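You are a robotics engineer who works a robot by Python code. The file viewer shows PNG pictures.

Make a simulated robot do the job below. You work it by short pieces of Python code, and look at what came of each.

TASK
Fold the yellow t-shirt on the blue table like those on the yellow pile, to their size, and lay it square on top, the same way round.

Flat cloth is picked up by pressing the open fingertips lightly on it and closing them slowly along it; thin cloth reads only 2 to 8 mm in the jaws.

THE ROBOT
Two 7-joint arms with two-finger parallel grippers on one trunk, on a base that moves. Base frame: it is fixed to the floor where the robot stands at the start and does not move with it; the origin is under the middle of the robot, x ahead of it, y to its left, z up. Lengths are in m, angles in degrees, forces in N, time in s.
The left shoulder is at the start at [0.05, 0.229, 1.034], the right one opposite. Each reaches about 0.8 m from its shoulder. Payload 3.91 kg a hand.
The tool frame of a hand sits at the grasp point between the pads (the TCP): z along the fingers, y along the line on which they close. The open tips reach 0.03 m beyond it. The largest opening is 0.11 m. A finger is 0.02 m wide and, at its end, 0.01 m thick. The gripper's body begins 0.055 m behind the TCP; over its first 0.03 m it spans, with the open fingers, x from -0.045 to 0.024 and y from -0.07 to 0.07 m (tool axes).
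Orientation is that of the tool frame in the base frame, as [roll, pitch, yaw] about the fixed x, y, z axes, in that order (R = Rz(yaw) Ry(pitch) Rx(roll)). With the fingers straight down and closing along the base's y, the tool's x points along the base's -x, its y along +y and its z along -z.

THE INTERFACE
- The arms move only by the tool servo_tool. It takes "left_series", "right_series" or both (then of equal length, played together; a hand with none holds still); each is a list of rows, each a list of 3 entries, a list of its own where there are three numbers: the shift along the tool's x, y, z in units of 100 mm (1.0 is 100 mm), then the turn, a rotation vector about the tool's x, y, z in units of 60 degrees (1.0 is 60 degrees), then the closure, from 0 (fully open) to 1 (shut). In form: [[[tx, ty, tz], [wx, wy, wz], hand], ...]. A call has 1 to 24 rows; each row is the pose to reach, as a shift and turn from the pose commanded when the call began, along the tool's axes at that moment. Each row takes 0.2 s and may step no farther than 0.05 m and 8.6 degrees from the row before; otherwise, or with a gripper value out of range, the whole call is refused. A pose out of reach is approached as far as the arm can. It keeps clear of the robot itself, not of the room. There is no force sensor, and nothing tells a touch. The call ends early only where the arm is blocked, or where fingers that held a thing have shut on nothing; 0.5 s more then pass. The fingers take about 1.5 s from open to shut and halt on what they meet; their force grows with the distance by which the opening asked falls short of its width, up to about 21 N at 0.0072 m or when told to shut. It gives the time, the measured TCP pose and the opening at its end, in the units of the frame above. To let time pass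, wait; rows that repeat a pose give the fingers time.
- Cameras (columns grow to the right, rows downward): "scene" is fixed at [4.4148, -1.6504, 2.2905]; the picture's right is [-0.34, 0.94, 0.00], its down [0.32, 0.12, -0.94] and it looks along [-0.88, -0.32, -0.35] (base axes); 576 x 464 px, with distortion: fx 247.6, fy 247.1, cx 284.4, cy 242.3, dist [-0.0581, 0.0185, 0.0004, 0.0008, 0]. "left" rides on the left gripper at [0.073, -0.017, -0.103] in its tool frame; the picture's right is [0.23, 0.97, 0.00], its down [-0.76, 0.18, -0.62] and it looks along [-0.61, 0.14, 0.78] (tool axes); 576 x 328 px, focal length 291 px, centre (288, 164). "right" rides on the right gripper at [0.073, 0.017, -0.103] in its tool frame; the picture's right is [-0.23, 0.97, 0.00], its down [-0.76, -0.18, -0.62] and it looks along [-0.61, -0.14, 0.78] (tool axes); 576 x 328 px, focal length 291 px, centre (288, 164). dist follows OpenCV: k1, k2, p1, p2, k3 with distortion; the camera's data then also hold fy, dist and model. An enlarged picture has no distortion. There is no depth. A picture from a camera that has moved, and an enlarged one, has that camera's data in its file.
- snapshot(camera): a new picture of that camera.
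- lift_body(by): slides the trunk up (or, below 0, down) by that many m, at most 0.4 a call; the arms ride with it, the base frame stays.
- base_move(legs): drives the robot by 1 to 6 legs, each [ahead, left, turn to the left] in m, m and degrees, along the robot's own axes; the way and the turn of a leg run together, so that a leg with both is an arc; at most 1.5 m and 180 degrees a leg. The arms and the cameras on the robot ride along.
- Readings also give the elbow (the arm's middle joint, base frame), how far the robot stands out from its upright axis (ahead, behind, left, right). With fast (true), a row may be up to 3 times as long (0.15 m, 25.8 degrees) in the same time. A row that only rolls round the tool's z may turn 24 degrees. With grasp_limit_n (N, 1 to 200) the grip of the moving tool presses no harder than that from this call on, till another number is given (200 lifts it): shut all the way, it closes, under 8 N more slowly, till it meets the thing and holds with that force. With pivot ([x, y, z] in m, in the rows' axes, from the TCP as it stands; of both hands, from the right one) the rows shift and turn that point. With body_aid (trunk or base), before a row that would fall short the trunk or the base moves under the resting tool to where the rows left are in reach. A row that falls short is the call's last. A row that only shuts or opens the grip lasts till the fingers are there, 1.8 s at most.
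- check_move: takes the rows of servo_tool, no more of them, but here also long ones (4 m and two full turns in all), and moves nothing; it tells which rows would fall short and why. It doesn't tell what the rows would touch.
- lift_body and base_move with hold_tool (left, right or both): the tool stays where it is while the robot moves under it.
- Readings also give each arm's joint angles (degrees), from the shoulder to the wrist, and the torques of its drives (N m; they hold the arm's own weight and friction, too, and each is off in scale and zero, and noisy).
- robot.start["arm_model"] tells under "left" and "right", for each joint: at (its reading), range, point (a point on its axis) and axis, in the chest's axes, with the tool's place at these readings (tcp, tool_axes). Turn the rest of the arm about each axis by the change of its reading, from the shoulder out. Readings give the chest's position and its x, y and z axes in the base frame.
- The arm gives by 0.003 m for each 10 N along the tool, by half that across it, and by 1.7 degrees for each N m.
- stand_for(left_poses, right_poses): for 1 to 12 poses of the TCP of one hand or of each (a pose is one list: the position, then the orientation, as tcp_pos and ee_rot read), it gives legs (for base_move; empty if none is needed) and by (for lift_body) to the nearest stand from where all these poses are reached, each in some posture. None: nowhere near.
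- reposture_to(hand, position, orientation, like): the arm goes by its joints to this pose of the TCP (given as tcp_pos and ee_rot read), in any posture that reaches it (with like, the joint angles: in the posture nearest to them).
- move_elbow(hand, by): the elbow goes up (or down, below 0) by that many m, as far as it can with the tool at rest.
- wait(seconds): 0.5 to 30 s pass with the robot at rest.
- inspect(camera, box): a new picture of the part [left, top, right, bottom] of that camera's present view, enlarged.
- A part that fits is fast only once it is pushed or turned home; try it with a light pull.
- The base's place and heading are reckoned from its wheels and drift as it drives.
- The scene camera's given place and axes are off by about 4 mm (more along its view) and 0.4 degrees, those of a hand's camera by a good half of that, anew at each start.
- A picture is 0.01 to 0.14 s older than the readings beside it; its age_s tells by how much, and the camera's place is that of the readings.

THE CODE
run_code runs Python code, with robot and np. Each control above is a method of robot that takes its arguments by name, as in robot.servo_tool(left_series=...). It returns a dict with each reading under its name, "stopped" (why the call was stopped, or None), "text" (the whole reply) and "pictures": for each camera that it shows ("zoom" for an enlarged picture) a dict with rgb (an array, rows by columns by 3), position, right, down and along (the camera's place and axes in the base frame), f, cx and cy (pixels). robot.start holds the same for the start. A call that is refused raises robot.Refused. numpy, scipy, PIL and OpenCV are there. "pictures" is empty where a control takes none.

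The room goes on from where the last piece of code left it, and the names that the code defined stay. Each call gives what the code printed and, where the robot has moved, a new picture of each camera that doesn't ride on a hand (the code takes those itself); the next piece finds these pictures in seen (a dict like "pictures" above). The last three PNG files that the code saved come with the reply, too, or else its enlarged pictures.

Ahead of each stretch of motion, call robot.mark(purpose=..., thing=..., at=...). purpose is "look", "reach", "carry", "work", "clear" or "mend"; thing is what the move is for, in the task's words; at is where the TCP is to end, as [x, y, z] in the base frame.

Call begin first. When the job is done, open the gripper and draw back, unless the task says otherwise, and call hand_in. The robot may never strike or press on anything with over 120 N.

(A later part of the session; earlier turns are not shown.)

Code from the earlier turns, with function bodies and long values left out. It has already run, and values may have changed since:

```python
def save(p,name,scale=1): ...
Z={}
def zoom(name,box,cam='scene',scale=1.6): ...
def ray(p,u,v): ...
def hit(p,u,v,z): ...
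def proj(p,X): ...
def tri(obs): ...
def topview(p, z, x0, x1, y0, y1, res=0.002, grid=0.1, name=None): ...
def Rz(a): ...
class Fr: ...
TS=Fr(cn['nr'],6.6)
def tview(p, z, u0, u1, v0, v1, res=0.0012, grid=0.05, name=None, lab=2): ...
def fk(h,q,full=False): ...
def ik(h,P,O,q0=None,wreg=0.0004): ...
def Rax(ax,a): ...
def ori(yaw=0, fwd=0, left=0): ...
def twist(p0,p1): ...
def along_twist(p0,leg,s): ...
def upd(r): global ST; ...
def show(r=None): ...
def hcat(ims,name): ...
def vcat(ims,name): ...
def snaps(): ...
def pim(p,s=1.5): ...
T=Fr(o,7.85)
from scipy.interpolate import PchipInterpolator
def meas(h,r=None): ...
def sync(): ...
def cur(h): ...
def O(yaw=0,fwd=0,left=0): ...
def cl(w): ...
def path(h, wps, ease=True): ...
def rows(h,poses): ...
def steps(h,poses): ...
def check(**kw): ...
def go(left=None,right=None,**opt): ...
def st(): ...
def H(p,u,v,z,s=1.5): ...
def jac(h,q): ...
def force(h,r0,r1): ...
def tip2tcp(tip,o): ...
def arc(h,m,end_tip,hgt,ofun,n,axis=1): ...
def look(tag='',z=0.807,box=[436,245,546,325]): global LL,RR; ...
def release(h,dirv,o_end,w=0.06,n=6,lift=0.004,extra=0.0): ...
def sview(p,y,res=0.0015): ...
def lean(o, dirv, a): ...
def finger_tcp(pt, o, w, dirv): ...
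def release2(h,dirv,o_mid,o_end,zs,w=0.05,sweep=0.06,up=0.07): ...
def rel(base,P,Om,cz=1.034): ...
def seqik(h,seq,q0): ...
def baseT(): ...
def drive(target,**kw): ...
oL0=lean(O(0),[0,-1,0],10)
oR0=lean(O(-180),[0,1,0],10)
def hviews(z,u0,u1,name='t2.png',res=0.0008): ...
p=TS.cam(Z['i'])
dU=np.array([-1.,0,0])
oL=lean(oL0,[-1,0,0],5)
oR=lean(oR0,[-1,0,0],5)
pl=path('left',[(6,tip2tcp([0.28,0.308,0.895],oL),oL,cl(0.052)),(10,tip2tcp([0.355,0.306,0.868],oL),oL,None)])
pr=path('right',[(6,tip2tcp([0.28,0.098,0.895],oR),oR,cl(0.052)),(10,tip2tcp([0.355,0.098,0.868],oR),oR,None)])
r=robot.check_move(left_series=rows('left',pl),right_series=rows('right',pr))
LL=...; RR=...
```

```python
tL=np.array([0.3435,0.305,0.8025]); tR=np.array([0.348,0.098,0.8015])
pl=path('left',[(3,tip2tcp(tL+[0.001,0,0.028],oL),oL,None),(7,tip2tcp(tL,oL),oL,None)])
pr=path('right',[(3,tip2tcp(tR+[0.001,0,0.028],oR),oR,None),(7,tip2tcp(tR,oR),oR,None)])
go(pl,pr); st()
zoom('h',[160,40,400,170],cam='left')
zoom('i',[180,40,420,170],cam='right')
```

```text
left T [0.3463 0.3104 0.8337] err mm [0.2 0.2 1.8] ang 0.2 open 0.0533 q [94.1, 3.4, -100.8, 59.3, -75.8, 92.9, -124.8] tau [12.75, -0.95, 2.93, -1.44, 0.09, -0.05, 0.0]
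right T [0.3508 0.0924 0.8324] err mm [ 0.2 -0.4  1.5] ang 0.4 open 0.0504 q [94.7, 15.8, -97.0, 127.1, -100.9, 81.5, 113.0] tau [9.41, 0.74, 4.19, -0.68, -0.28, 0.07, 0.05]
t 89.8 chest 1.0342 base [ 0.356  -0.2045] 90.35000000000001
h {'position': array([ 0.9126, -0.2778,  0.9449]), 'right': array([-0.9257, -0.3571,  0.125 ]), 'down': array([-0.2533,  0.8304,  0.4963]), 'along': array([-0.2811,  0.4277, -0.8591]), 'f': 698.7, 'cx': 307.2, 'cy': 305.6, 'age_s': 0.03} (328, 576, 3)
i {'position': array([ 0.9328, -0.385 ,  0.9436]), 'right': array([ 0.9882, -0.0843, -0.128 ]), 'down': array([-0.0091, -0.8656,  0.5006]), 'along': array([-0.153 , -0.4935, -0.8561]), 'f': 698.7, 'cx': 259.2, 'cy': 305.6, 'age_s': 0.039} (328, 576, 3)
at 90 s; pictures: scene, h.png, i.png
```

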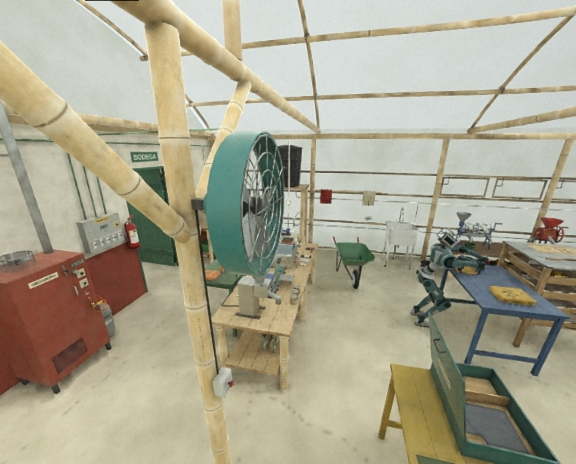

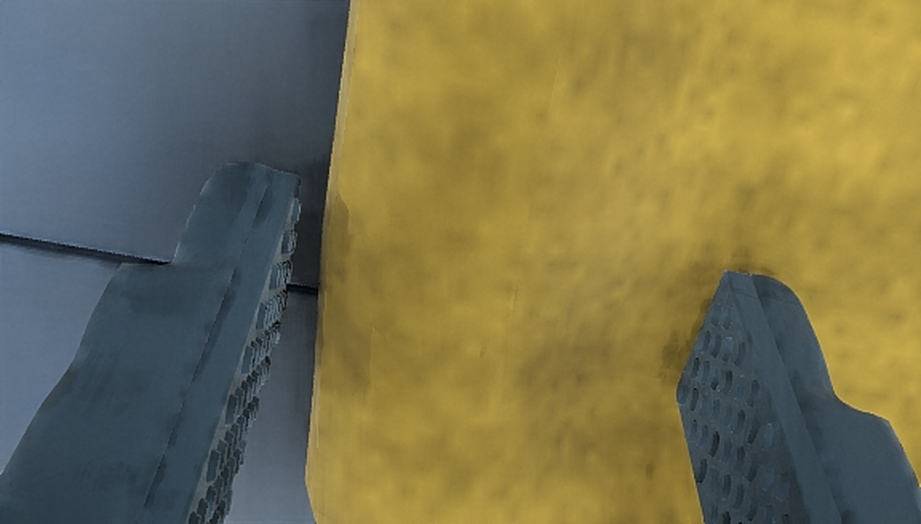

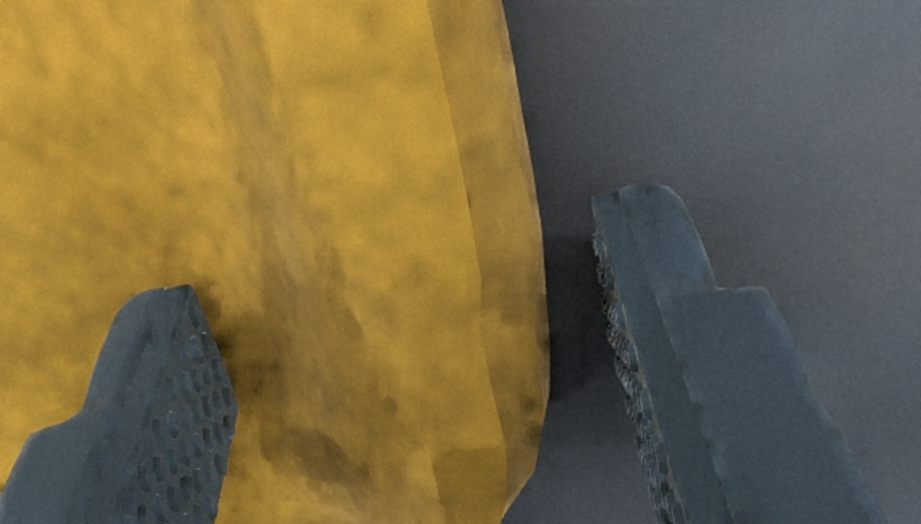

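```python
pL,_=cur('left');pR,_=cur('right')
robot.mark(purpose='work',thing='yellow t-shirt, pinch the folded edge',at=T.w(pL+[-0.02,0,0]).tolist())
pl=path('left',[(7,pL+[-0.0195,0,-0.0005],None,cl(0.012)),(9,None,None,1.0),(11,None,None,1.0)],ease=False)
pr=path('right',[(7,pR+[-0.0195,0,-0.0005],None,cl(0.012)),(9,None,None,1.0),(11,None,None,1.0)],ease=False)
go(pl,pr); st()
LL,RR=snaps(); vcat([pim(LL),pim(RR)],'hands.png')
zoom('h',[180,30,400,170],cam='left')
zoom('i',[180,30,400,170],cam='right')
```

```text
left T [0.3283 0.3099 0.8349] err mm [ 1.7 -0.3  3.5] ang 0.3 open 0.0095 q [94.5, 6.9, -100.7, 62.7, -76.0, 92.6, -125.1] tau [11.69, 0.22, 2.15, -1.64, -0.33, -0.04, 0.0]
right T [0.3314 0.0931 0.8336] err mm [0.3 0.3 3.2] ang 0.3 open 0.0097 q [94.6, 11.6, -96.4, 123.9, -100.6, 82.4, 114.2] tau [8.76, -1.05, 3.67, 0.0, 0.05, -0.29, 0.09]
t 92.6 chest 1.034 base [ 0.3559 -0.2045] 90.35000000000001
h {'position': array([ 0.894 , -0.281 ,  0.9466]), 'right': array([-0.9274, -0.3544,  0.1192]), 'down': array([-0.2536,  0.8306,  0.4958]), 'along': array([-0.2748,  0.4297, -0.8601]), 'f': 682.1, 'cx': 283.3, 'cy': 313.9, 'age_s': 0.034} (328, 576, 3)
i {'position': array([ 0.9129, -0.3884,  0.9456]), 'right': array([ 0.9884, -0.09  , -0.1226]), 'down': array([-0.0182, -0.8702,  0.4923]), 'along': array([-0.151 , -0.4843, -0.8617]), 'f': 682.1, 'cx': 283.3, 'cy': 313.9, 'age_s': 0.033} (328, 576, 3)
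at 94 s; pictures: scene, hands.png, h.png, i.png
```

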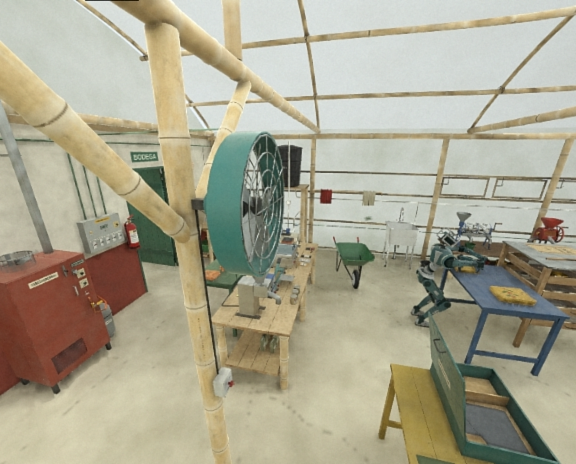

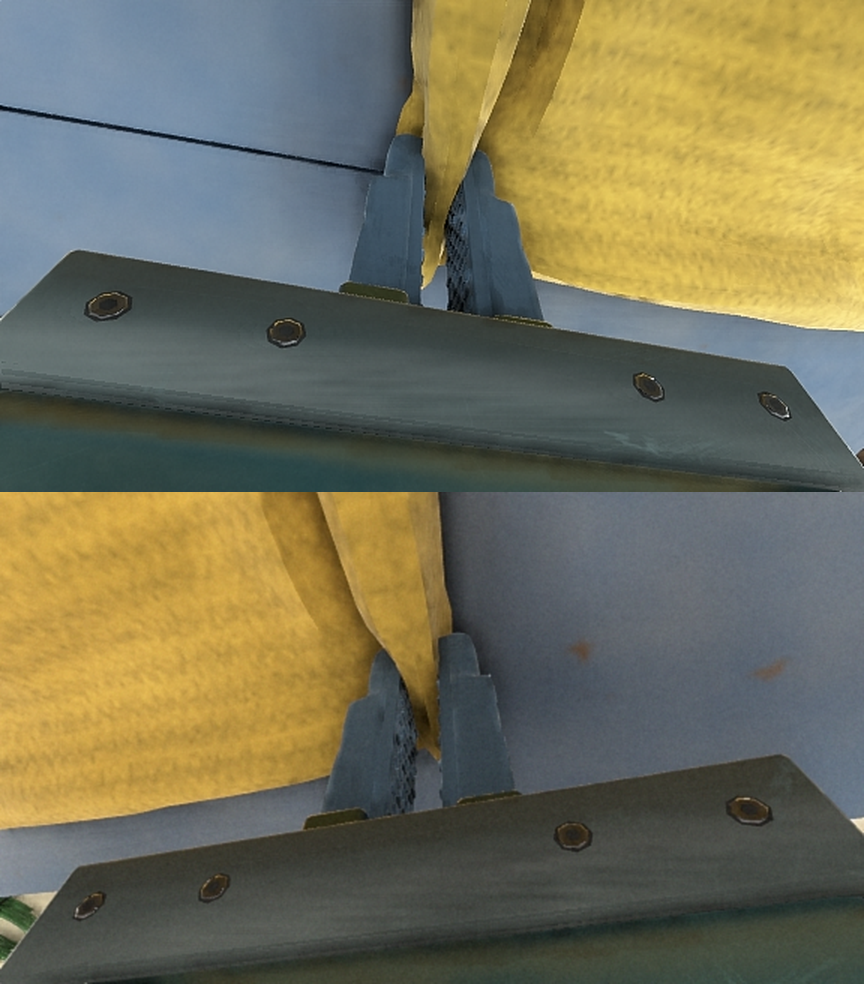

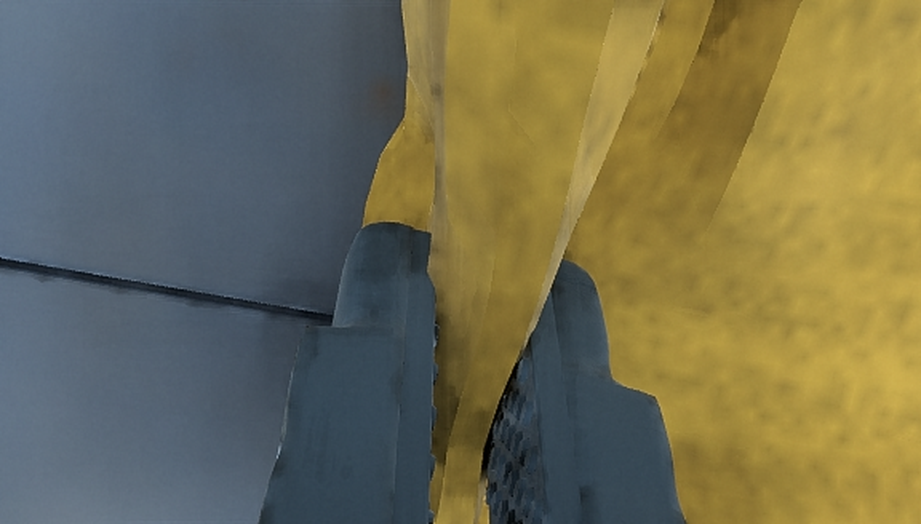

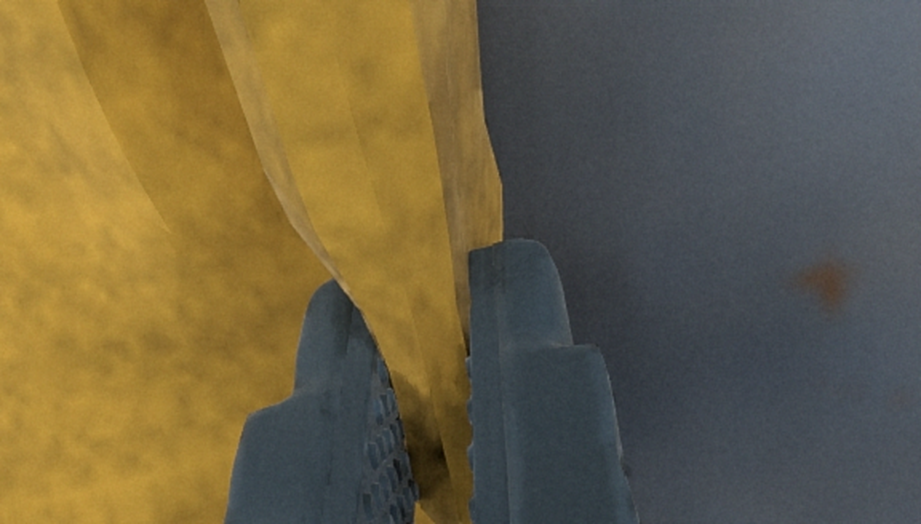

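```python
robot.mark(purpose='carry',thing='yellow t-shirt, onto the yellow pile',at=T.w([0.79,0.29,0.90]).tolist())
r=upd(robot.lift_body(by=0.2)); print(r['stopped']); sync(); st()
LL,RR=snaps(); vcat([pim(LL),pim(RR)],'hands.png'); zoom('i',[440,232,500,292])
```

```text
None
left T [0.3268 0.3102 1.0304] err mm [0. 0. 0.] ang 0.0 open 0.0086 q [94.9, 7.0, -101.8, 63.0, -75.2, 92.0, -125.2] tau [15.67, 0.33, 4.79, -1.45, 0.07, 0.19, 0.04]
right T [0.3315 0.0928 1.0293] err mm [0. 0. 0.] ang 0.0 open 0.0094 q [95.4, 11.5, -97.3, 123.9, -100.2, 81.4, 114.4] tau [11.38, 0.23, 6.04, -0.09, -0.09, 0.13, 0.06]
t 97.0 chest 1.2311 base [ 0.3559 -0.2045] 90.35000000000001
i {'position': array([ 4.4148, -1.6504,  2.2905]), 'right': array([-0.3444,  0.9388,  0.    ]), 'down': array([ 0.3241,  0.1189, -0.9385]), 'along': array([-0.8811, -0.3232, -0.3452]), 'f': 1831.0, 'cx': -1123.6, 'cy': 79.7, 'age_s': 0.06} (461, 576, 3)
at 97 s; pictures: scene, hands.png, i.png
```

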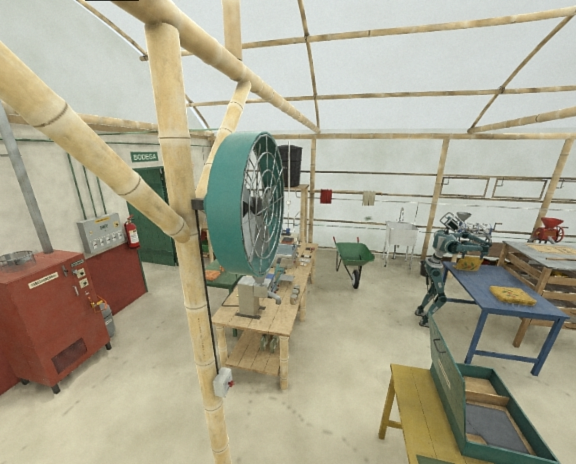

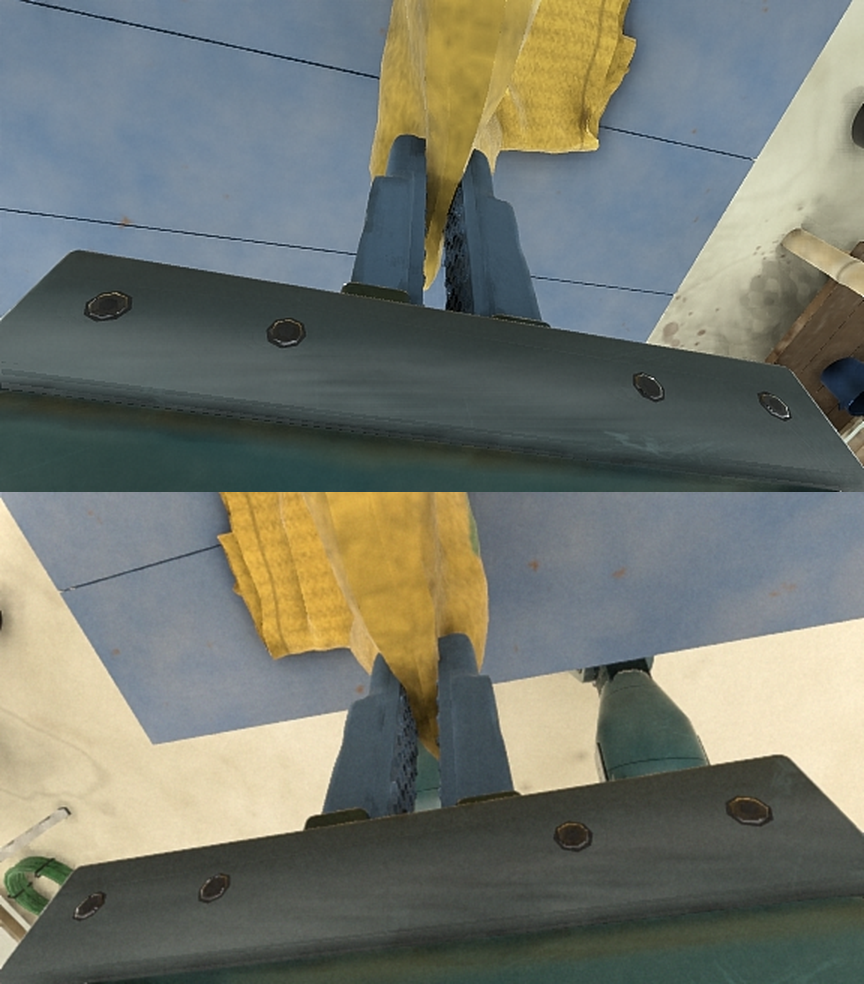

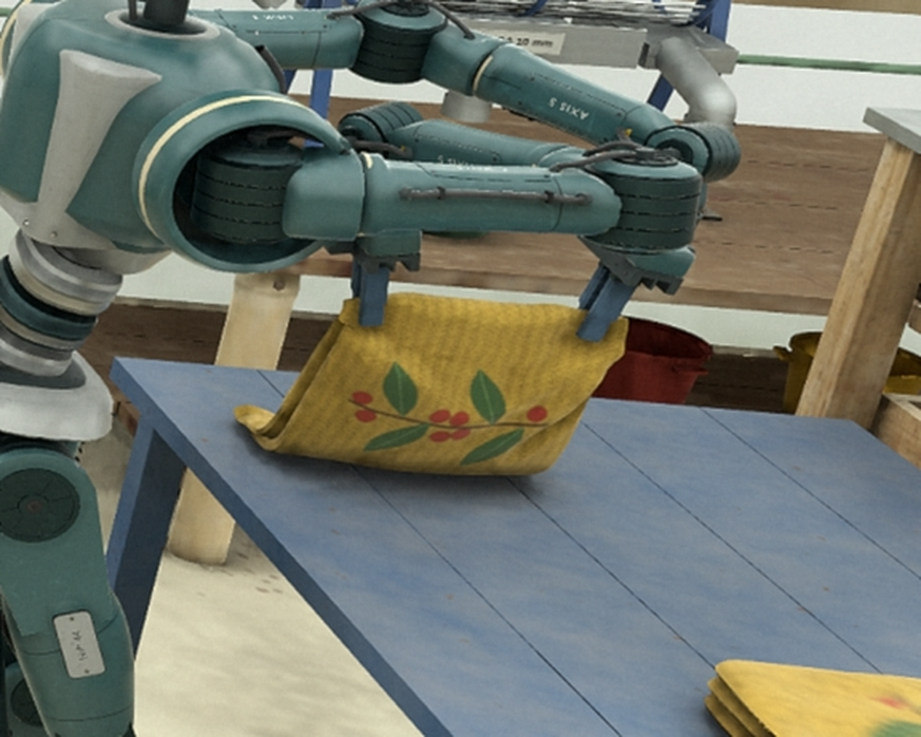

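```python
tipL=cur('left')[0]+cur('left')[1][:,2]*0.03; tipR=cur('right')[0]+cur('right')[1][:,2]*0.03
c0=(tipL+tipR)/2; half=np.linalg.norm(tipL-tipR)/2; print(tipL,tipR,c0,half)
def two(c_,phi,psi,cL=1.0):
    R=Rz(phi); a=R@lean(oL0,[1,0,0],psi); b=R@lean(oR0,[1,0,0],psi); d_=R@np.array([0,half,0]); c_=np.array(c_,float)
    return (tip2tcp(c_+d_,a),a,cL),(tip2tcp(c_-d_,b),b,cL)
def two_path(keys):
    ts=np.array([k[0] for k in keys],float); V=np.array([np.r_[k[1],k[2],k[3]] for k in keys]); n=int(ts[-1])
    f=PchipInterpolator(np.r_[-1,ts,n+1],np.vstack([V[0],V,V[-1]])); X=f(np.arange(1,n+1))
    PP=[two(x[:3],x[3],x[4]) for x in X]; return [p[0] for p in PP],[p[1] for p in PP]
phi0=np.degrees(np.arctan2(-(tipL-tipR)[0],(tipL-tipR)[1])); print(phi0)
pl,pr=two_path([(0,c0,phi0,-5),(7,[0.325,0.205,1.135],3,0),(12,[0.335,0.225,1.195],28,4),(23,[0.356,0.30,1.21],90,15)])
print(steps('left',pl),steps('right',pr))
r=robot.check_move(left_series=rows('left',pl),right_series=rows('right',pr)); print(r['text'][:600])
# the laying poses, as seen from the later stand (base v=-0.115)
dv=-0.2045+0.115
for psi_o,psi_l in [(35,30),(40,40),(35,20)]:
    K=[pl[6],pl[11],pl[16],pl[22]],[pr[6],pr[11],pr[16],pr[22]]
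    for c_,ps in [([0.356,0.62+dv,1.195],psi_o),([0.356,0.56+dv,1.12],psi_o),([0.356,0.42+dv,0.99],psi_l),([0.356,0.29+dv,0.875],psi_l),([0.356,0.235+dv,0.88],0),([0.356,0.20+dv,0.95],-10)]:
        a,b=two(c_,90,ps); K[0].append(a);K[1].append(b)
    r=robot.check_move(left_series=rows('left',K[0]),right_series=rows('right',K[1])); print(psi_o,psi_l,r['text'][:500])
```

```text
[0.3243 0.3051 1.001 ] [0.3291 0.0979 0.9999] [0.3267 0.2015 1.0004] 0.1035934444918037
1.3279372454667573
(np.float64(0.0258), np.float64(7.6)) (np.float64(0.0257), np.float64(7.6))
every row is in reach
35 30 every row is in reach
40 40 left hand would fall short: row 8 (row 8: joint 5 at its end (1 is at the shoulder); short by 0.024 m and 0.0 degrees; another posture of the arm reaches the last pose; with body_aid the robot looks for a place from which the rows are in reach)
right hand would fall short: row 8 (row 8: joint 5 at its end (1 is at the shoulder); short by 0.029 m and 0.0 degrees; another posture of the arm reaches the last pose; with body_aid the robot looks for a place from which the rows are in reach)
35 20 every row is in reach
at 97 s; pictures: scene
```

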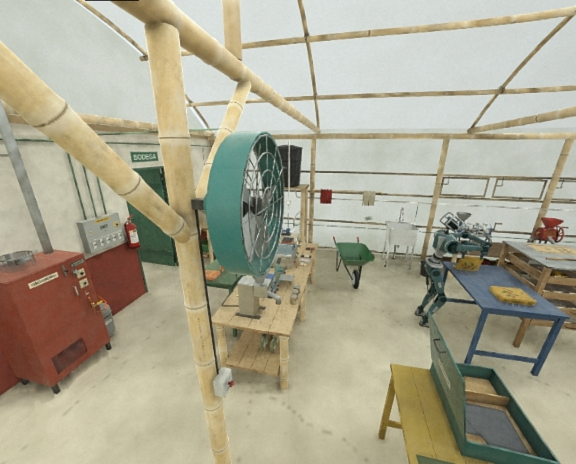

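```python
go(pl,pr); st()
LL,RR=snaps(); vcat([pim(LL),pim(RR)],'hands.png'); zoom('i',[450,222,520,292])
```

```text
left T [0.2482 0.2929 1.2396] err mm [1.  0.6 1.1] ang 0.2 open 0.0082 q [120.2, 34.2, -97.1, 93.1, -72.1, 82.5, -32.4] tau [11.76, -1.7, 5.05, -3.74, -0.27, -0.25, 0.07]
right T [0.465  0.2923 1.2386] err mm [ 0.2 -0.1  0.1] ang 0.3 open 0.0086 q [104.6, 33.5, -75.7, 93.7, -84.6, 95.1, -28.6] tau [13.01, -0.47, 5.71, -1.73, -0.35, -0.2, 0.01]
t 102.4 chest 1.2338 base [ 0.3559 -0.2045] 90.35000000000001
i {'position': array([ 4.4148, -1.6504,  2.2905]), 'right': array([-0.3444,  0.9388,  0.    ]), 'down': array([ 0.3241,  0.1189, -0.9385]), 'along': array([-0.8811, -0.3232, -0.3452]), 'f': 1564.4, 'cx': -1019.9, 'cy': 134.1, 'age_s': 0.05} (461, 576, 3)
at 103 s; pictures: scene, hands.png, i.png
```

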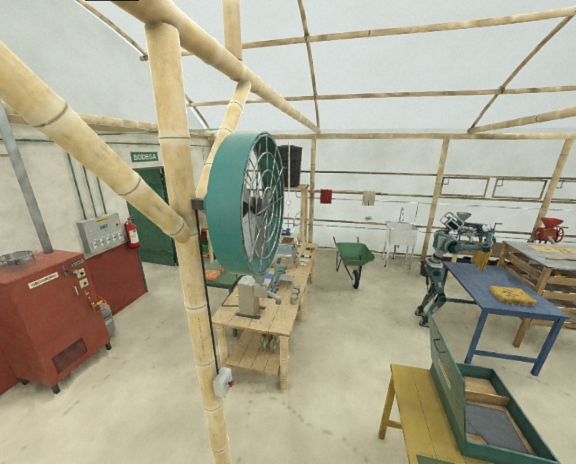

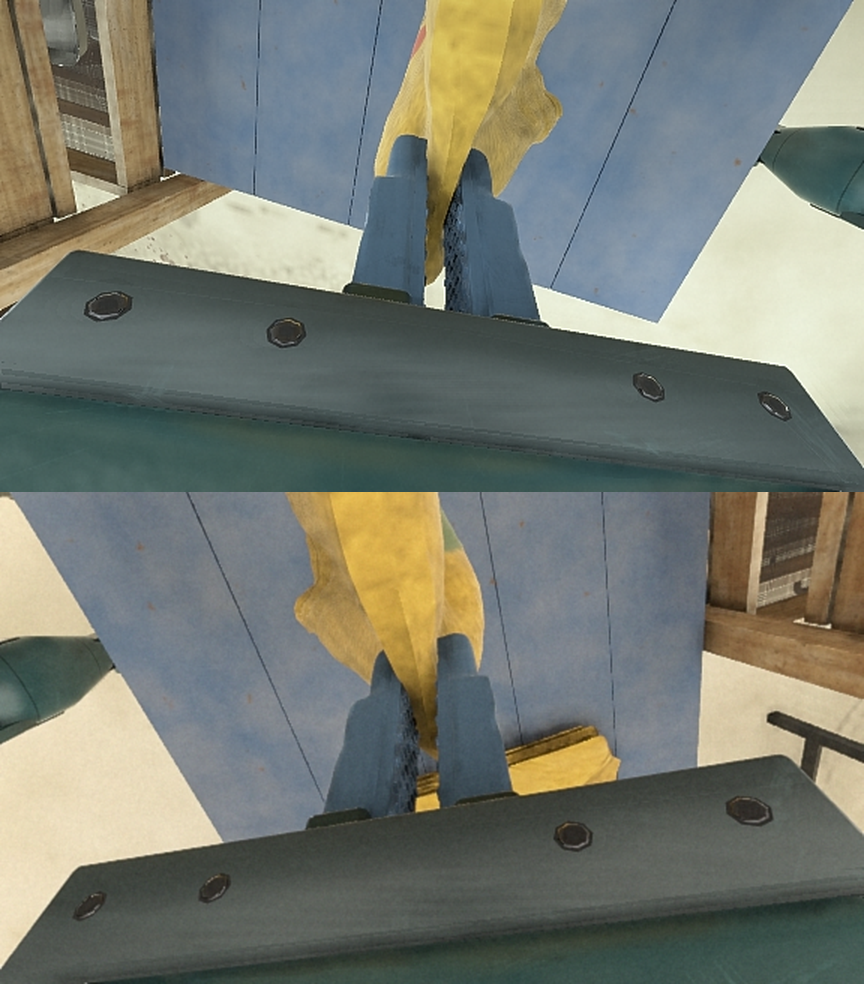

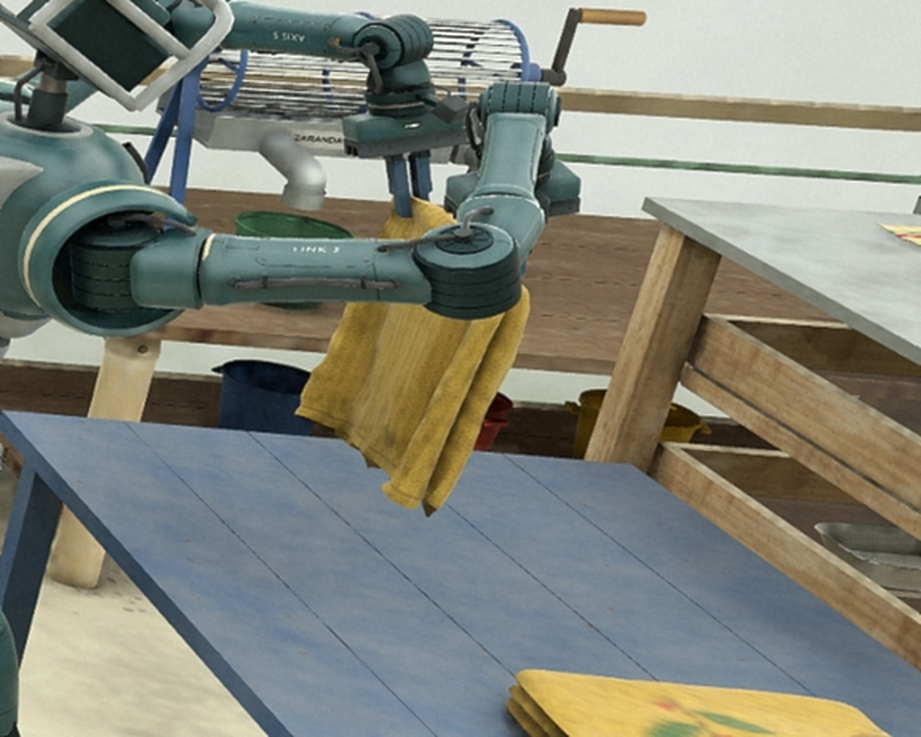

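```python
p=TS.cam(Z['i'])
def hitu(p,u,v,uu,ax=0):
    o,d_=ray(p,u,v); return o+d_*(uu-o[ax])/d_[ax]
print('lowest points',hitu(p,430/1.6,515/1.6,0.48),hitu(p,297/1.6,412/1.6,0.21),hitu(p,372/1.6,468/1.6,0.30,1))
Lb,Rb=LL,RR
drive([0.88,-0.122,90]); st()
LL,RR=snaps(); vcat([pim(LL),pim(RR)],'hands.png'); zoom('i',[470,230,560,320])
A=tview(T.cam(LL),0.843,0.6,1.2,0.1,0.75,res=0.0012);B=tview(T.cam(RR),0.843,0.6,1.2,0.1,0.75,res=0.0012); hcat([A,B],'t2.png')
```

```text
lowest points [0.48   0.2833 0.9119] [0.21   0.2513 0.9237] [0.3097 0.3    0.8958]
leg [ 0.08  -0.521 -0.35 ] stopped stopped in leg 1: the robot was blocked (the scanner: something stands in the base's way); the commanded pose is now the measured one now [ 0.867 -0.122 90.05 ]
left T [0.756  0.3747 1.2393] err mm [0. 0. 0.] ang 0.0 open 0.0082 q [120.2, 34.2, -97.1, 93.0, -72.1, 82.5, -32.5] tau [12.15, -1.03, 5.06, -3.28, -0.28, -0.25, 0.12]
right T [0.9731 0.374  1.2383] err mm [0. 0. 0.] ang 0.0 open 0.0086 q [104.6, 33.4, -75.7, 93.7, -84.6, 95.1, -28.6] tau [13.64, -0.13, 6.23, -1.47, -0.24, -0.12, 0.03]
t 112.4 chest 1.2337 base [ 0.8682 -0.121 ] 90.05000000000001
i {'position': array([ 4.4148, -1.6504,  2.2905]), 'right': array([-0.3444,  0.9388,  0.    ]), 'down': array([ 0.3241,  0.1189, -0.9385]), 'along': array([-0.8811, -0.3232, -0.3452]), 'f': 1210.4, 'cx': -881.2, 'cy': 63.5, 'age_s': 0.077} (461, 576, 3)
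at 112 s; pictures: scene, hands.png, i.png, t2.png
```

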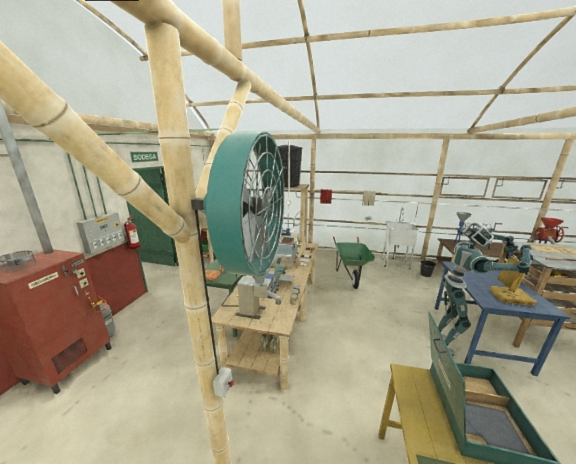

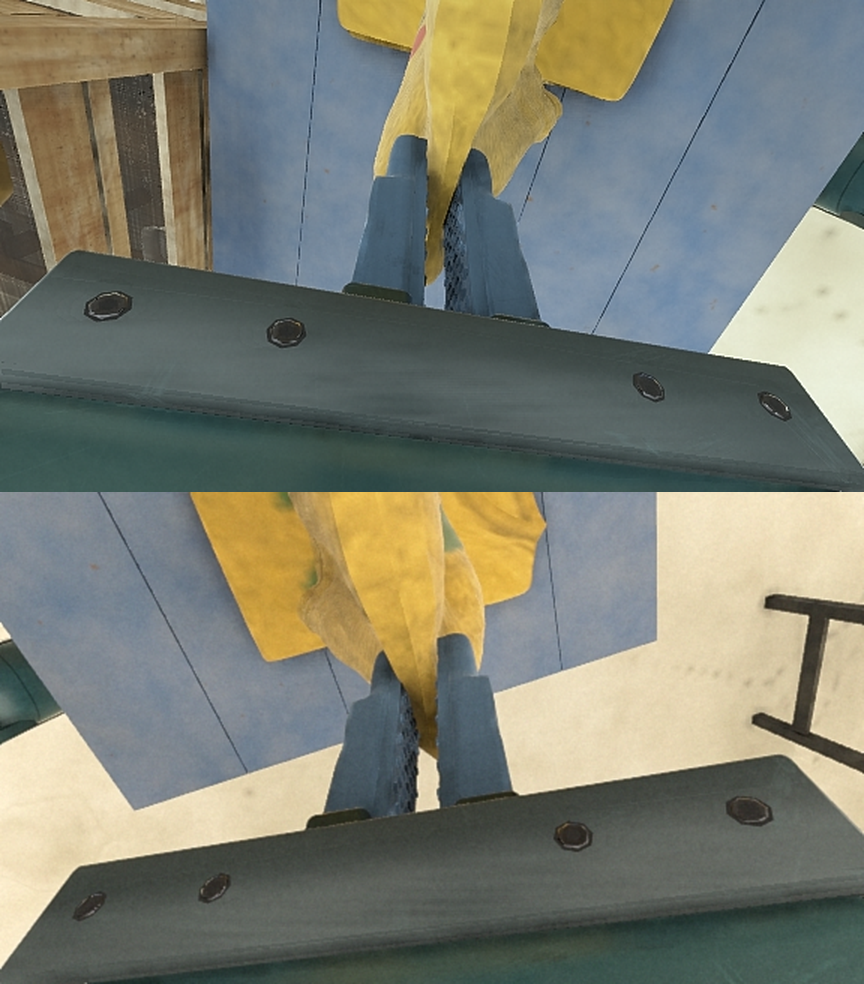

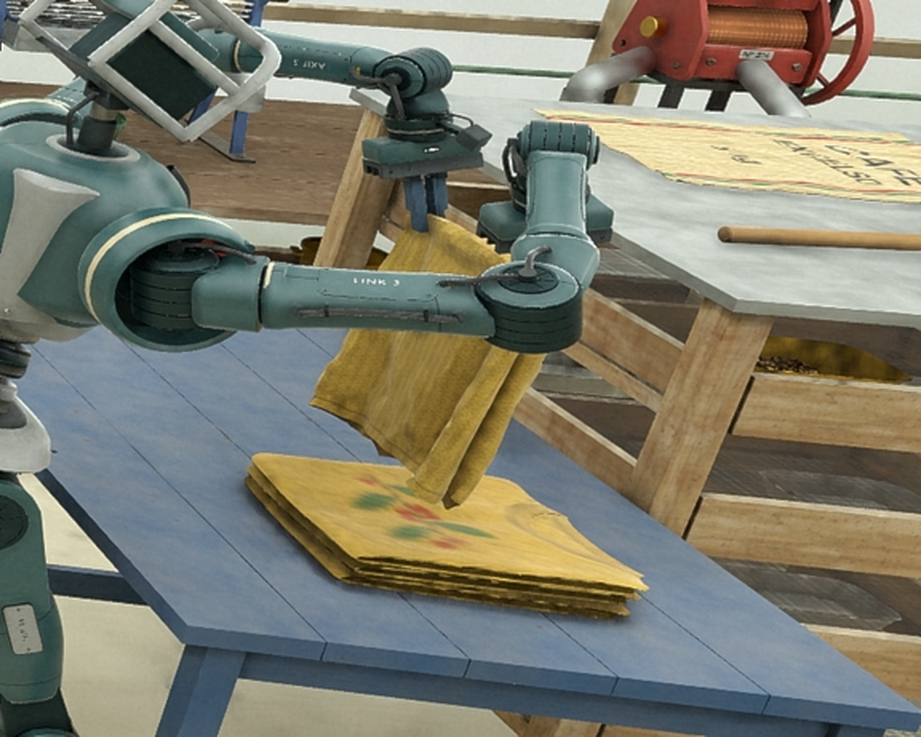

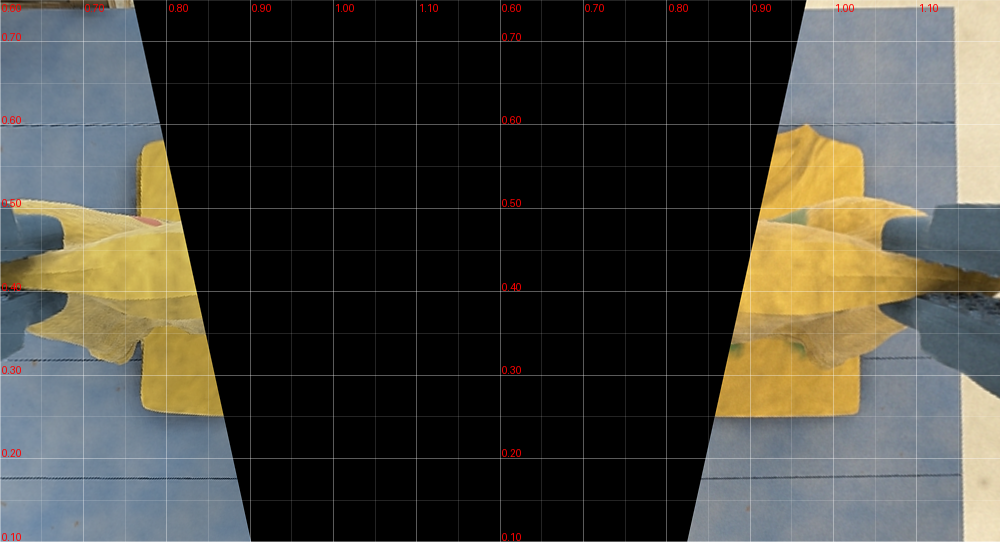

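```python
def cen():
    a=cur('left')[0]+cur('left')[1][:,2]*0.03; b=cur('right')[0]+cur('right')[1][:,2]*0.03
    return (a+b)/2,np.degrees(np.arctan2(-(a-b)[0],(a-b)[1]))
c1,ph=cen(); print(c1,ph)
UC=0.899
pl,pr=two_path([(0,c1,ph,15),(7,[0.888,0.54,1.207],90,29),(14,[UC,0.655,1.185],90,42)])
lay=[(0,[UC,0.655,1.185],90,42),(3,[UC,0.640,1.155],90,42),(6,[UC,0.59,1.135],90,40),(9,[UC,0.525,1.10],90,37),(12,[UC,0.465,1.06],90,34),(15,[UC,0.405,1.01],90,31),(18,[UC,0.36,0.96],90,28),(21,[UC,0.327,0.912],90,26),(24,[UC,0.308,0.884],90,25)]
ql,qr=two_path(lay)
print(steps('left',pl),steps('right',pr))
r=robot.check_move(left_series=rows('left',pl+ql[2::3]),right_series=rows('right',pr+qr[2::3])); print(r['text'][:600])
if 'every row is in reach' in r['text']:
    go(pl,pr); st()
    LL,RR=snaps(); vcat([pim(LL),pim(RR)],'hands.png'); zoom('i',[485,240,565,320])
    A=tview(T.cam(LL),0.843,0.6,1.2,0.1,0.85,res=0.0012);B=tview(T.cam(RR),0.843,0.6,1.2,0.1,0.85,res=0.0012); hcat([A,B],'t2.png')
```

```text
[0.8645 0.382  1.2103] 89.82274896423002
(np.float64(0.0291), np.float64(2.66)) (np.float64(0.0293), np.float64(2.66))
every row is in reach
left T [0.7902 0.6354 1.2068] err mm [ 0.1  0.2 -0.2] ang 0.2 open 0.0081 q [102.1, -0.3, -95.7, 23.0, -87.0, 56.6, -68.9] tau [17.89, -0.02, 1.56, -1.57, -0.27, -0.78, 0.07]
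right T [1.008  0.6353 1.2062] err mm [ 0.2  0.1 -0.8] ang 0.3 open 0.0083 q [97.5, 11.4, -78.4, 34.1, -102.8, 61.0, -70.3] tau [18.92, 0.46, 3.94, 1.14, -0.15, -0.7, 0.1]
t 115.7 chest 1.2337 base [ 0.8682 -0.121 ] 90.05000000000001
i {'position': array([ 4.4148, -1.6504,  2.2905]), 'right': array([-0.3444,  0.9388,  0.    ]), 'down': array([ 0.3241,  0.1189, -0.9385]), 'along': array([-0.8811, -0.3232, -0.3452]), 'f': 1361.2, 'cx': -1085.5, 'cy': 14.0, 'age_s': 0.104} (461, 576, 3)
at 116 s; pictures: scene, hands.png, i.png, t2.png
```

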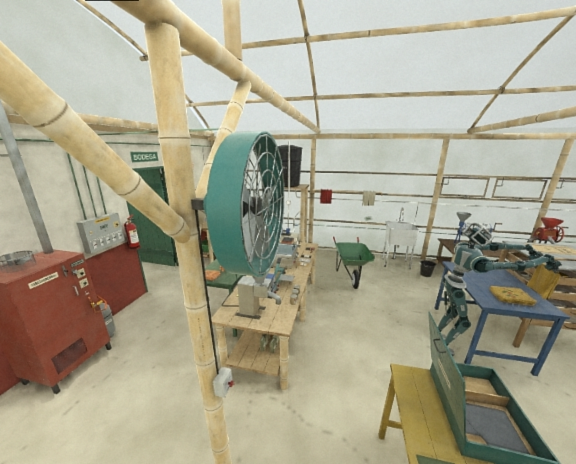

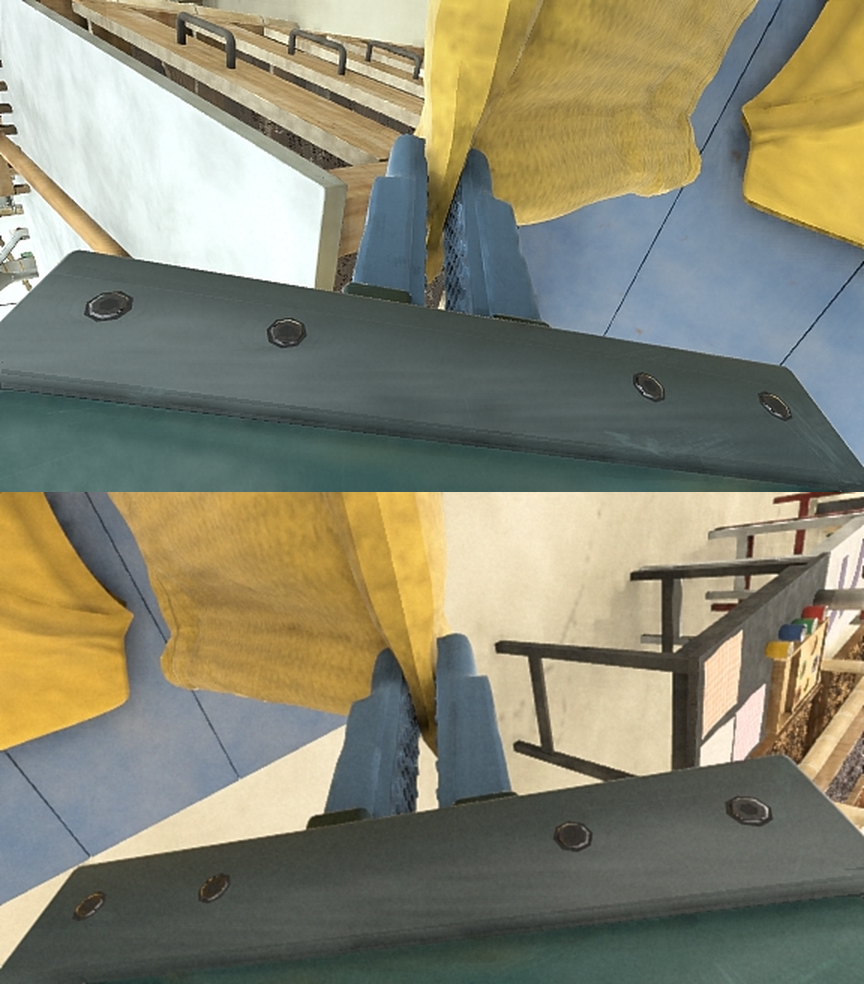

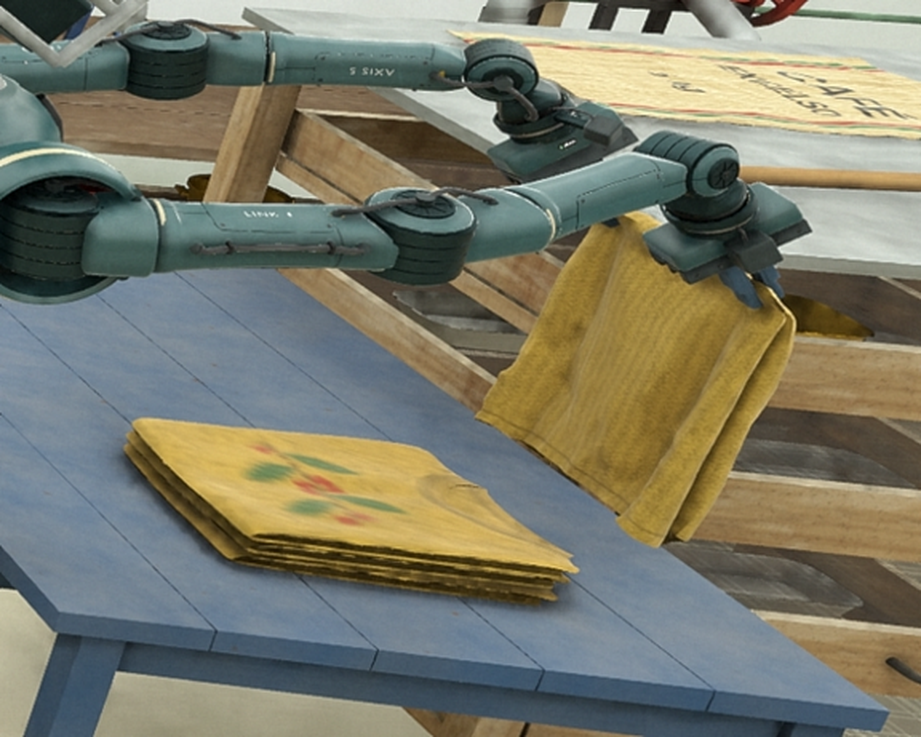

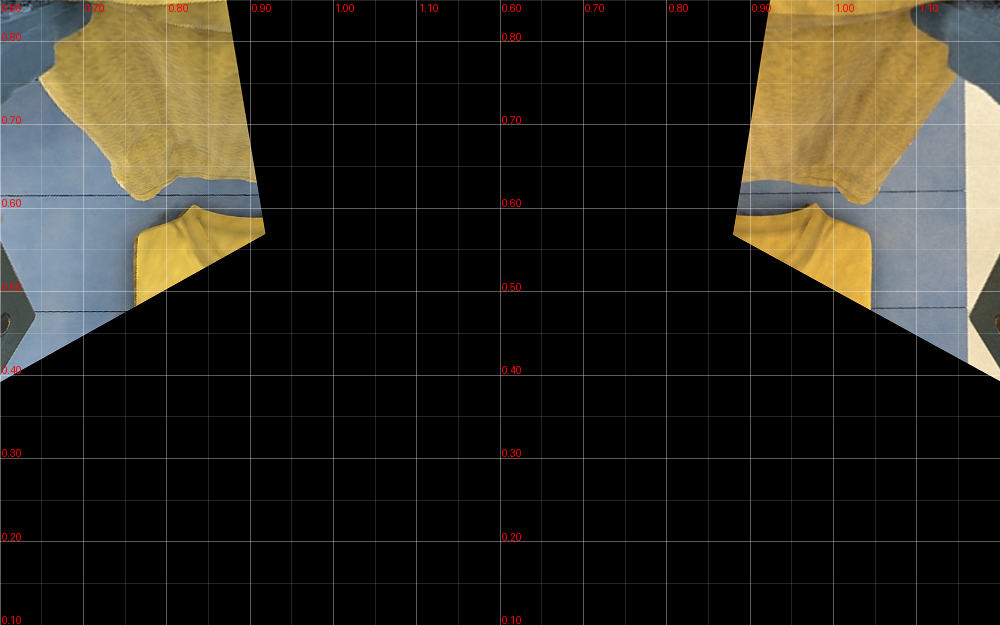

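```python
UC=0.902
lay=[(0,[0.899,0.655,1.185],90,42),(3,[UC,0.653,1.143],90,42),(6,[UC,0.605,1.125],90,40),(9,[UC,0.535,1.097],90,37),(12,[UC,0.47,1.06],90,34),(15,[UC,0.41,1.012],90,31),(18,[UC,0.364,0.962],90,28),(21,[UC,0.330,0.915],90,26),(24,[UC,0.310,0.888],90,25)]
ql,qr=two_path(lay)
print(steps('left',ql),steps('right',qr))
r=robot.check_move(left_series=rows('left',ql),right_series=rows('right',qr)); print(r['text'][:600])
def pileviews(z=0.86):
    global LL,RR
    LL,RR=snaps(); vcat([pim(LL),pim(RR)],'hands.png'); zoom('i',[484,268,546,322])
    A=tview(T.cam(LL),z,0.65,1.0,0.15,0.7,res=0.0009);B=tview(T.cam(RR),z,0.8,1.15,0.15,0.7,res=0.0009); hcat([A,B],'t2.png')
if 'every row is in reach' in r['text']:
    go(ql,qr); st(); pileviews()
```

```text
(np.float64(0.0258), np.float64(1.04)) (np.float64(0.0258), np.float64(1.04))
every row is in reach
left T [0.7931 0.2973 0.9151] err mm [-0.1 -0.2  0.3] ang 0.3 open 0.0082 q [89.3, 30.7, -120.4, 117.7, -136.6, 56.5, 14.2] tau [10.83, -0.49, 4.02, 0.01, -0.18, 0.05, 0.02]
right T [1.0102 0.297  0.9143] err mm [-0.6 -0.5 -0.5] ang 0.2 open 0.0085 q [67.8, 50.2, -96.6, 121.9, -139.0, 63.2, -8.8] tau [10.45, 1.46, 5.46, 2.0, -0.2, -0.01, 0.05]
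t 121.7 chest 1.2372 base [ 0.8682 -0.121 ] 90.05000000000001
i {'position': array([ 4.4148, -1.6504,  2.2905]), 'right': array([-0.3444,  0.9388,  0.    ]), 'down': array([ 0.3241,  0.1189, -0.9385]), 'along': array([-0.8811, -0.3232, -0.3452]), 'f': 2007.8, 'cx': -1652.2, 'cy': -214.7, 'age_s': 0.103} (461, 576, 3)
at 122 s; pictures: scene, hands.png, i.png, t2.png
```

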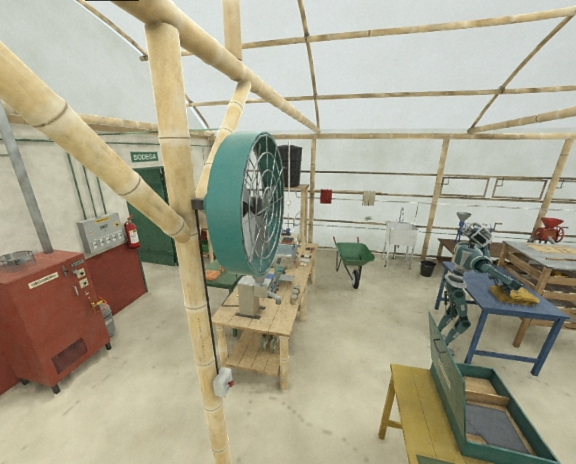

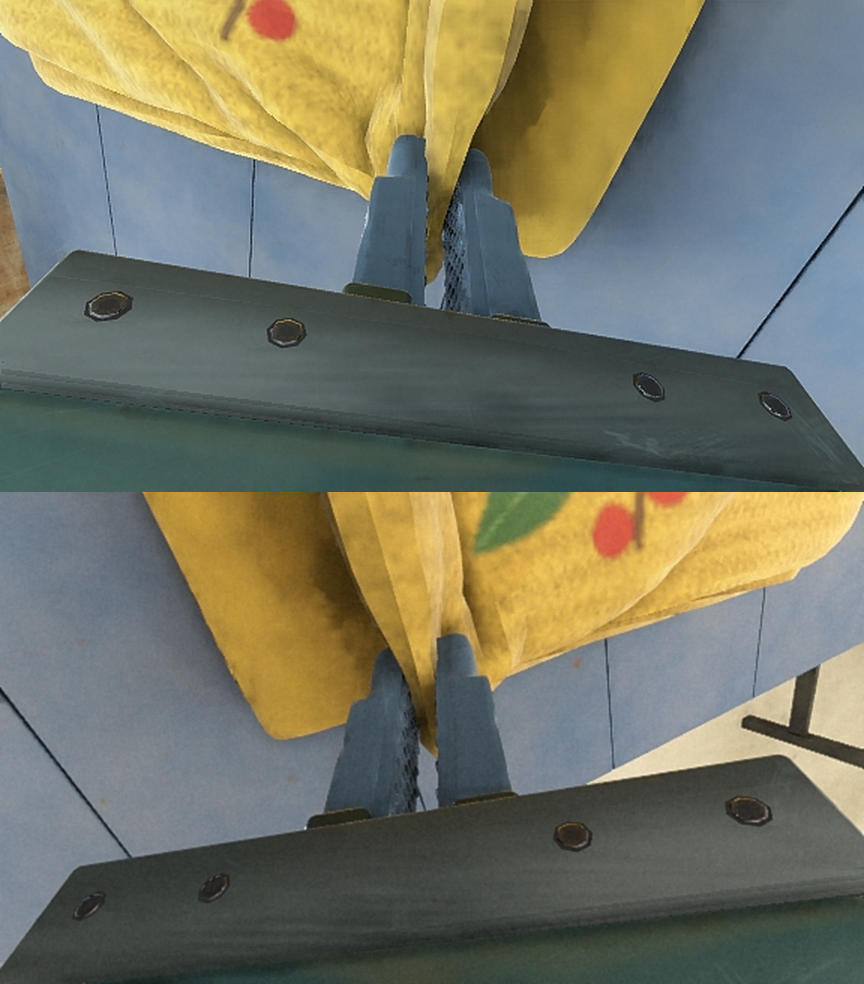

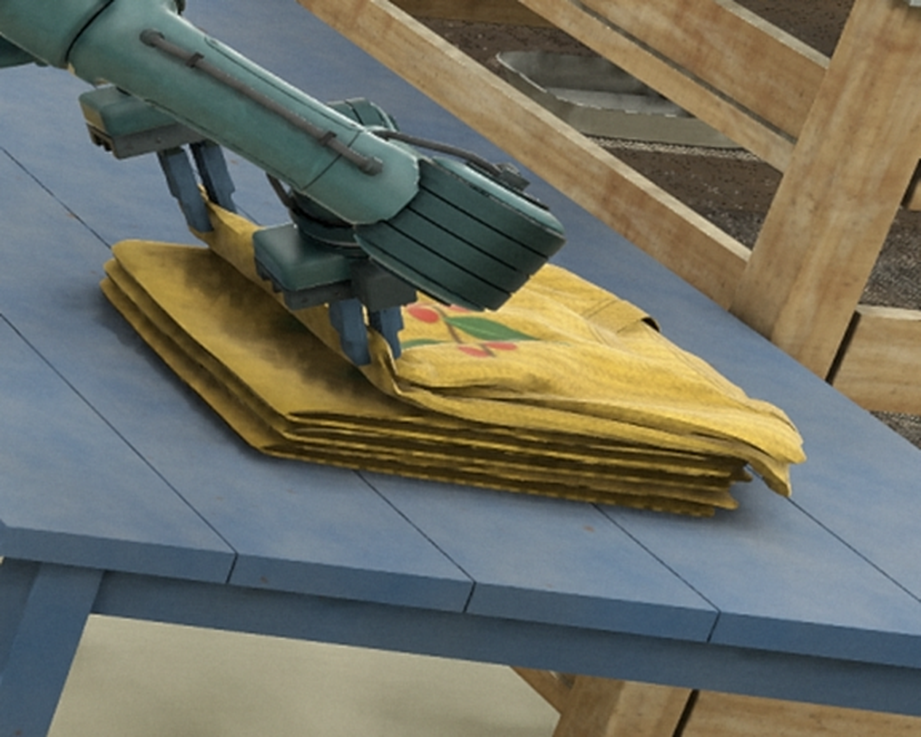

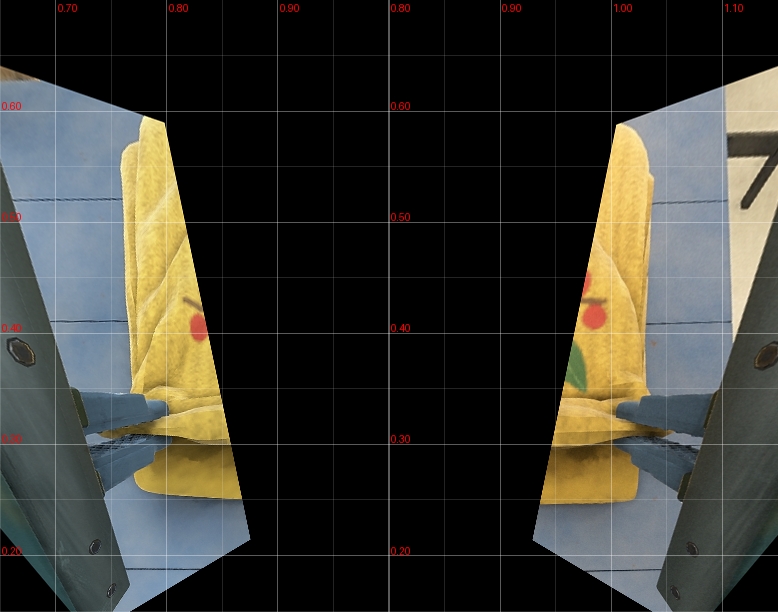

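```python
ql,qr=two_path([(0,[UC,0.310,0.888],90,25),(3,[UC,0.297,0.873],90,25),(6,[UC,0.286,0.867],90,25)])
r=robot.check_move(left_series=rows('left',ql),right_series=rows('right',qr)); print(r['text'][:600])
if 'every row is in reach' in r['text']:
    go(ql,qr); st(); pileviews()
```

```text
every row is in reach
left T [0.7932 0.274  0.8943] err mm [0.  0.5 0.5] ang 0.4 open 0.0083 q [86.5, 30.2, -122.3, 120.1, -142.4, 58.4, 19.2] tau [9.74, -0.22, 3.27, 1.46, 0.05, 0.0, -0.01]
right T [1.0104 0.2729 0.8938] err mm [-0.4 -0.6  0. ] ang 0.3 open 0.0085 q [65.4, 50.9, -99.4, 124.5, -144.8, 62.9, -4.7] tau [8.96, 1.74, 4.55, 2.28, -0.08, 0.11, 0.11]
t 126.1 chest 1.2342 base [ 0.8682 -0.121 ] 90.05000000000001
i {'position': array([ 4.4148, -1.6504,  2.2905]), 'right': array([-0.3444,  0.9388,  0.    ]), 'down': array([ 0.3241,  0.1189, -0.9385]), 'along': array([-0.8811, -0.3232, -0.3452]), 'f': 2007.8, 'cx': -1652.2, 'cy': -214.7, 'age_s': 0.106} (461, 576, 3)
at 127 s; pictures: scene, hands.png, i.png, t2.png
```

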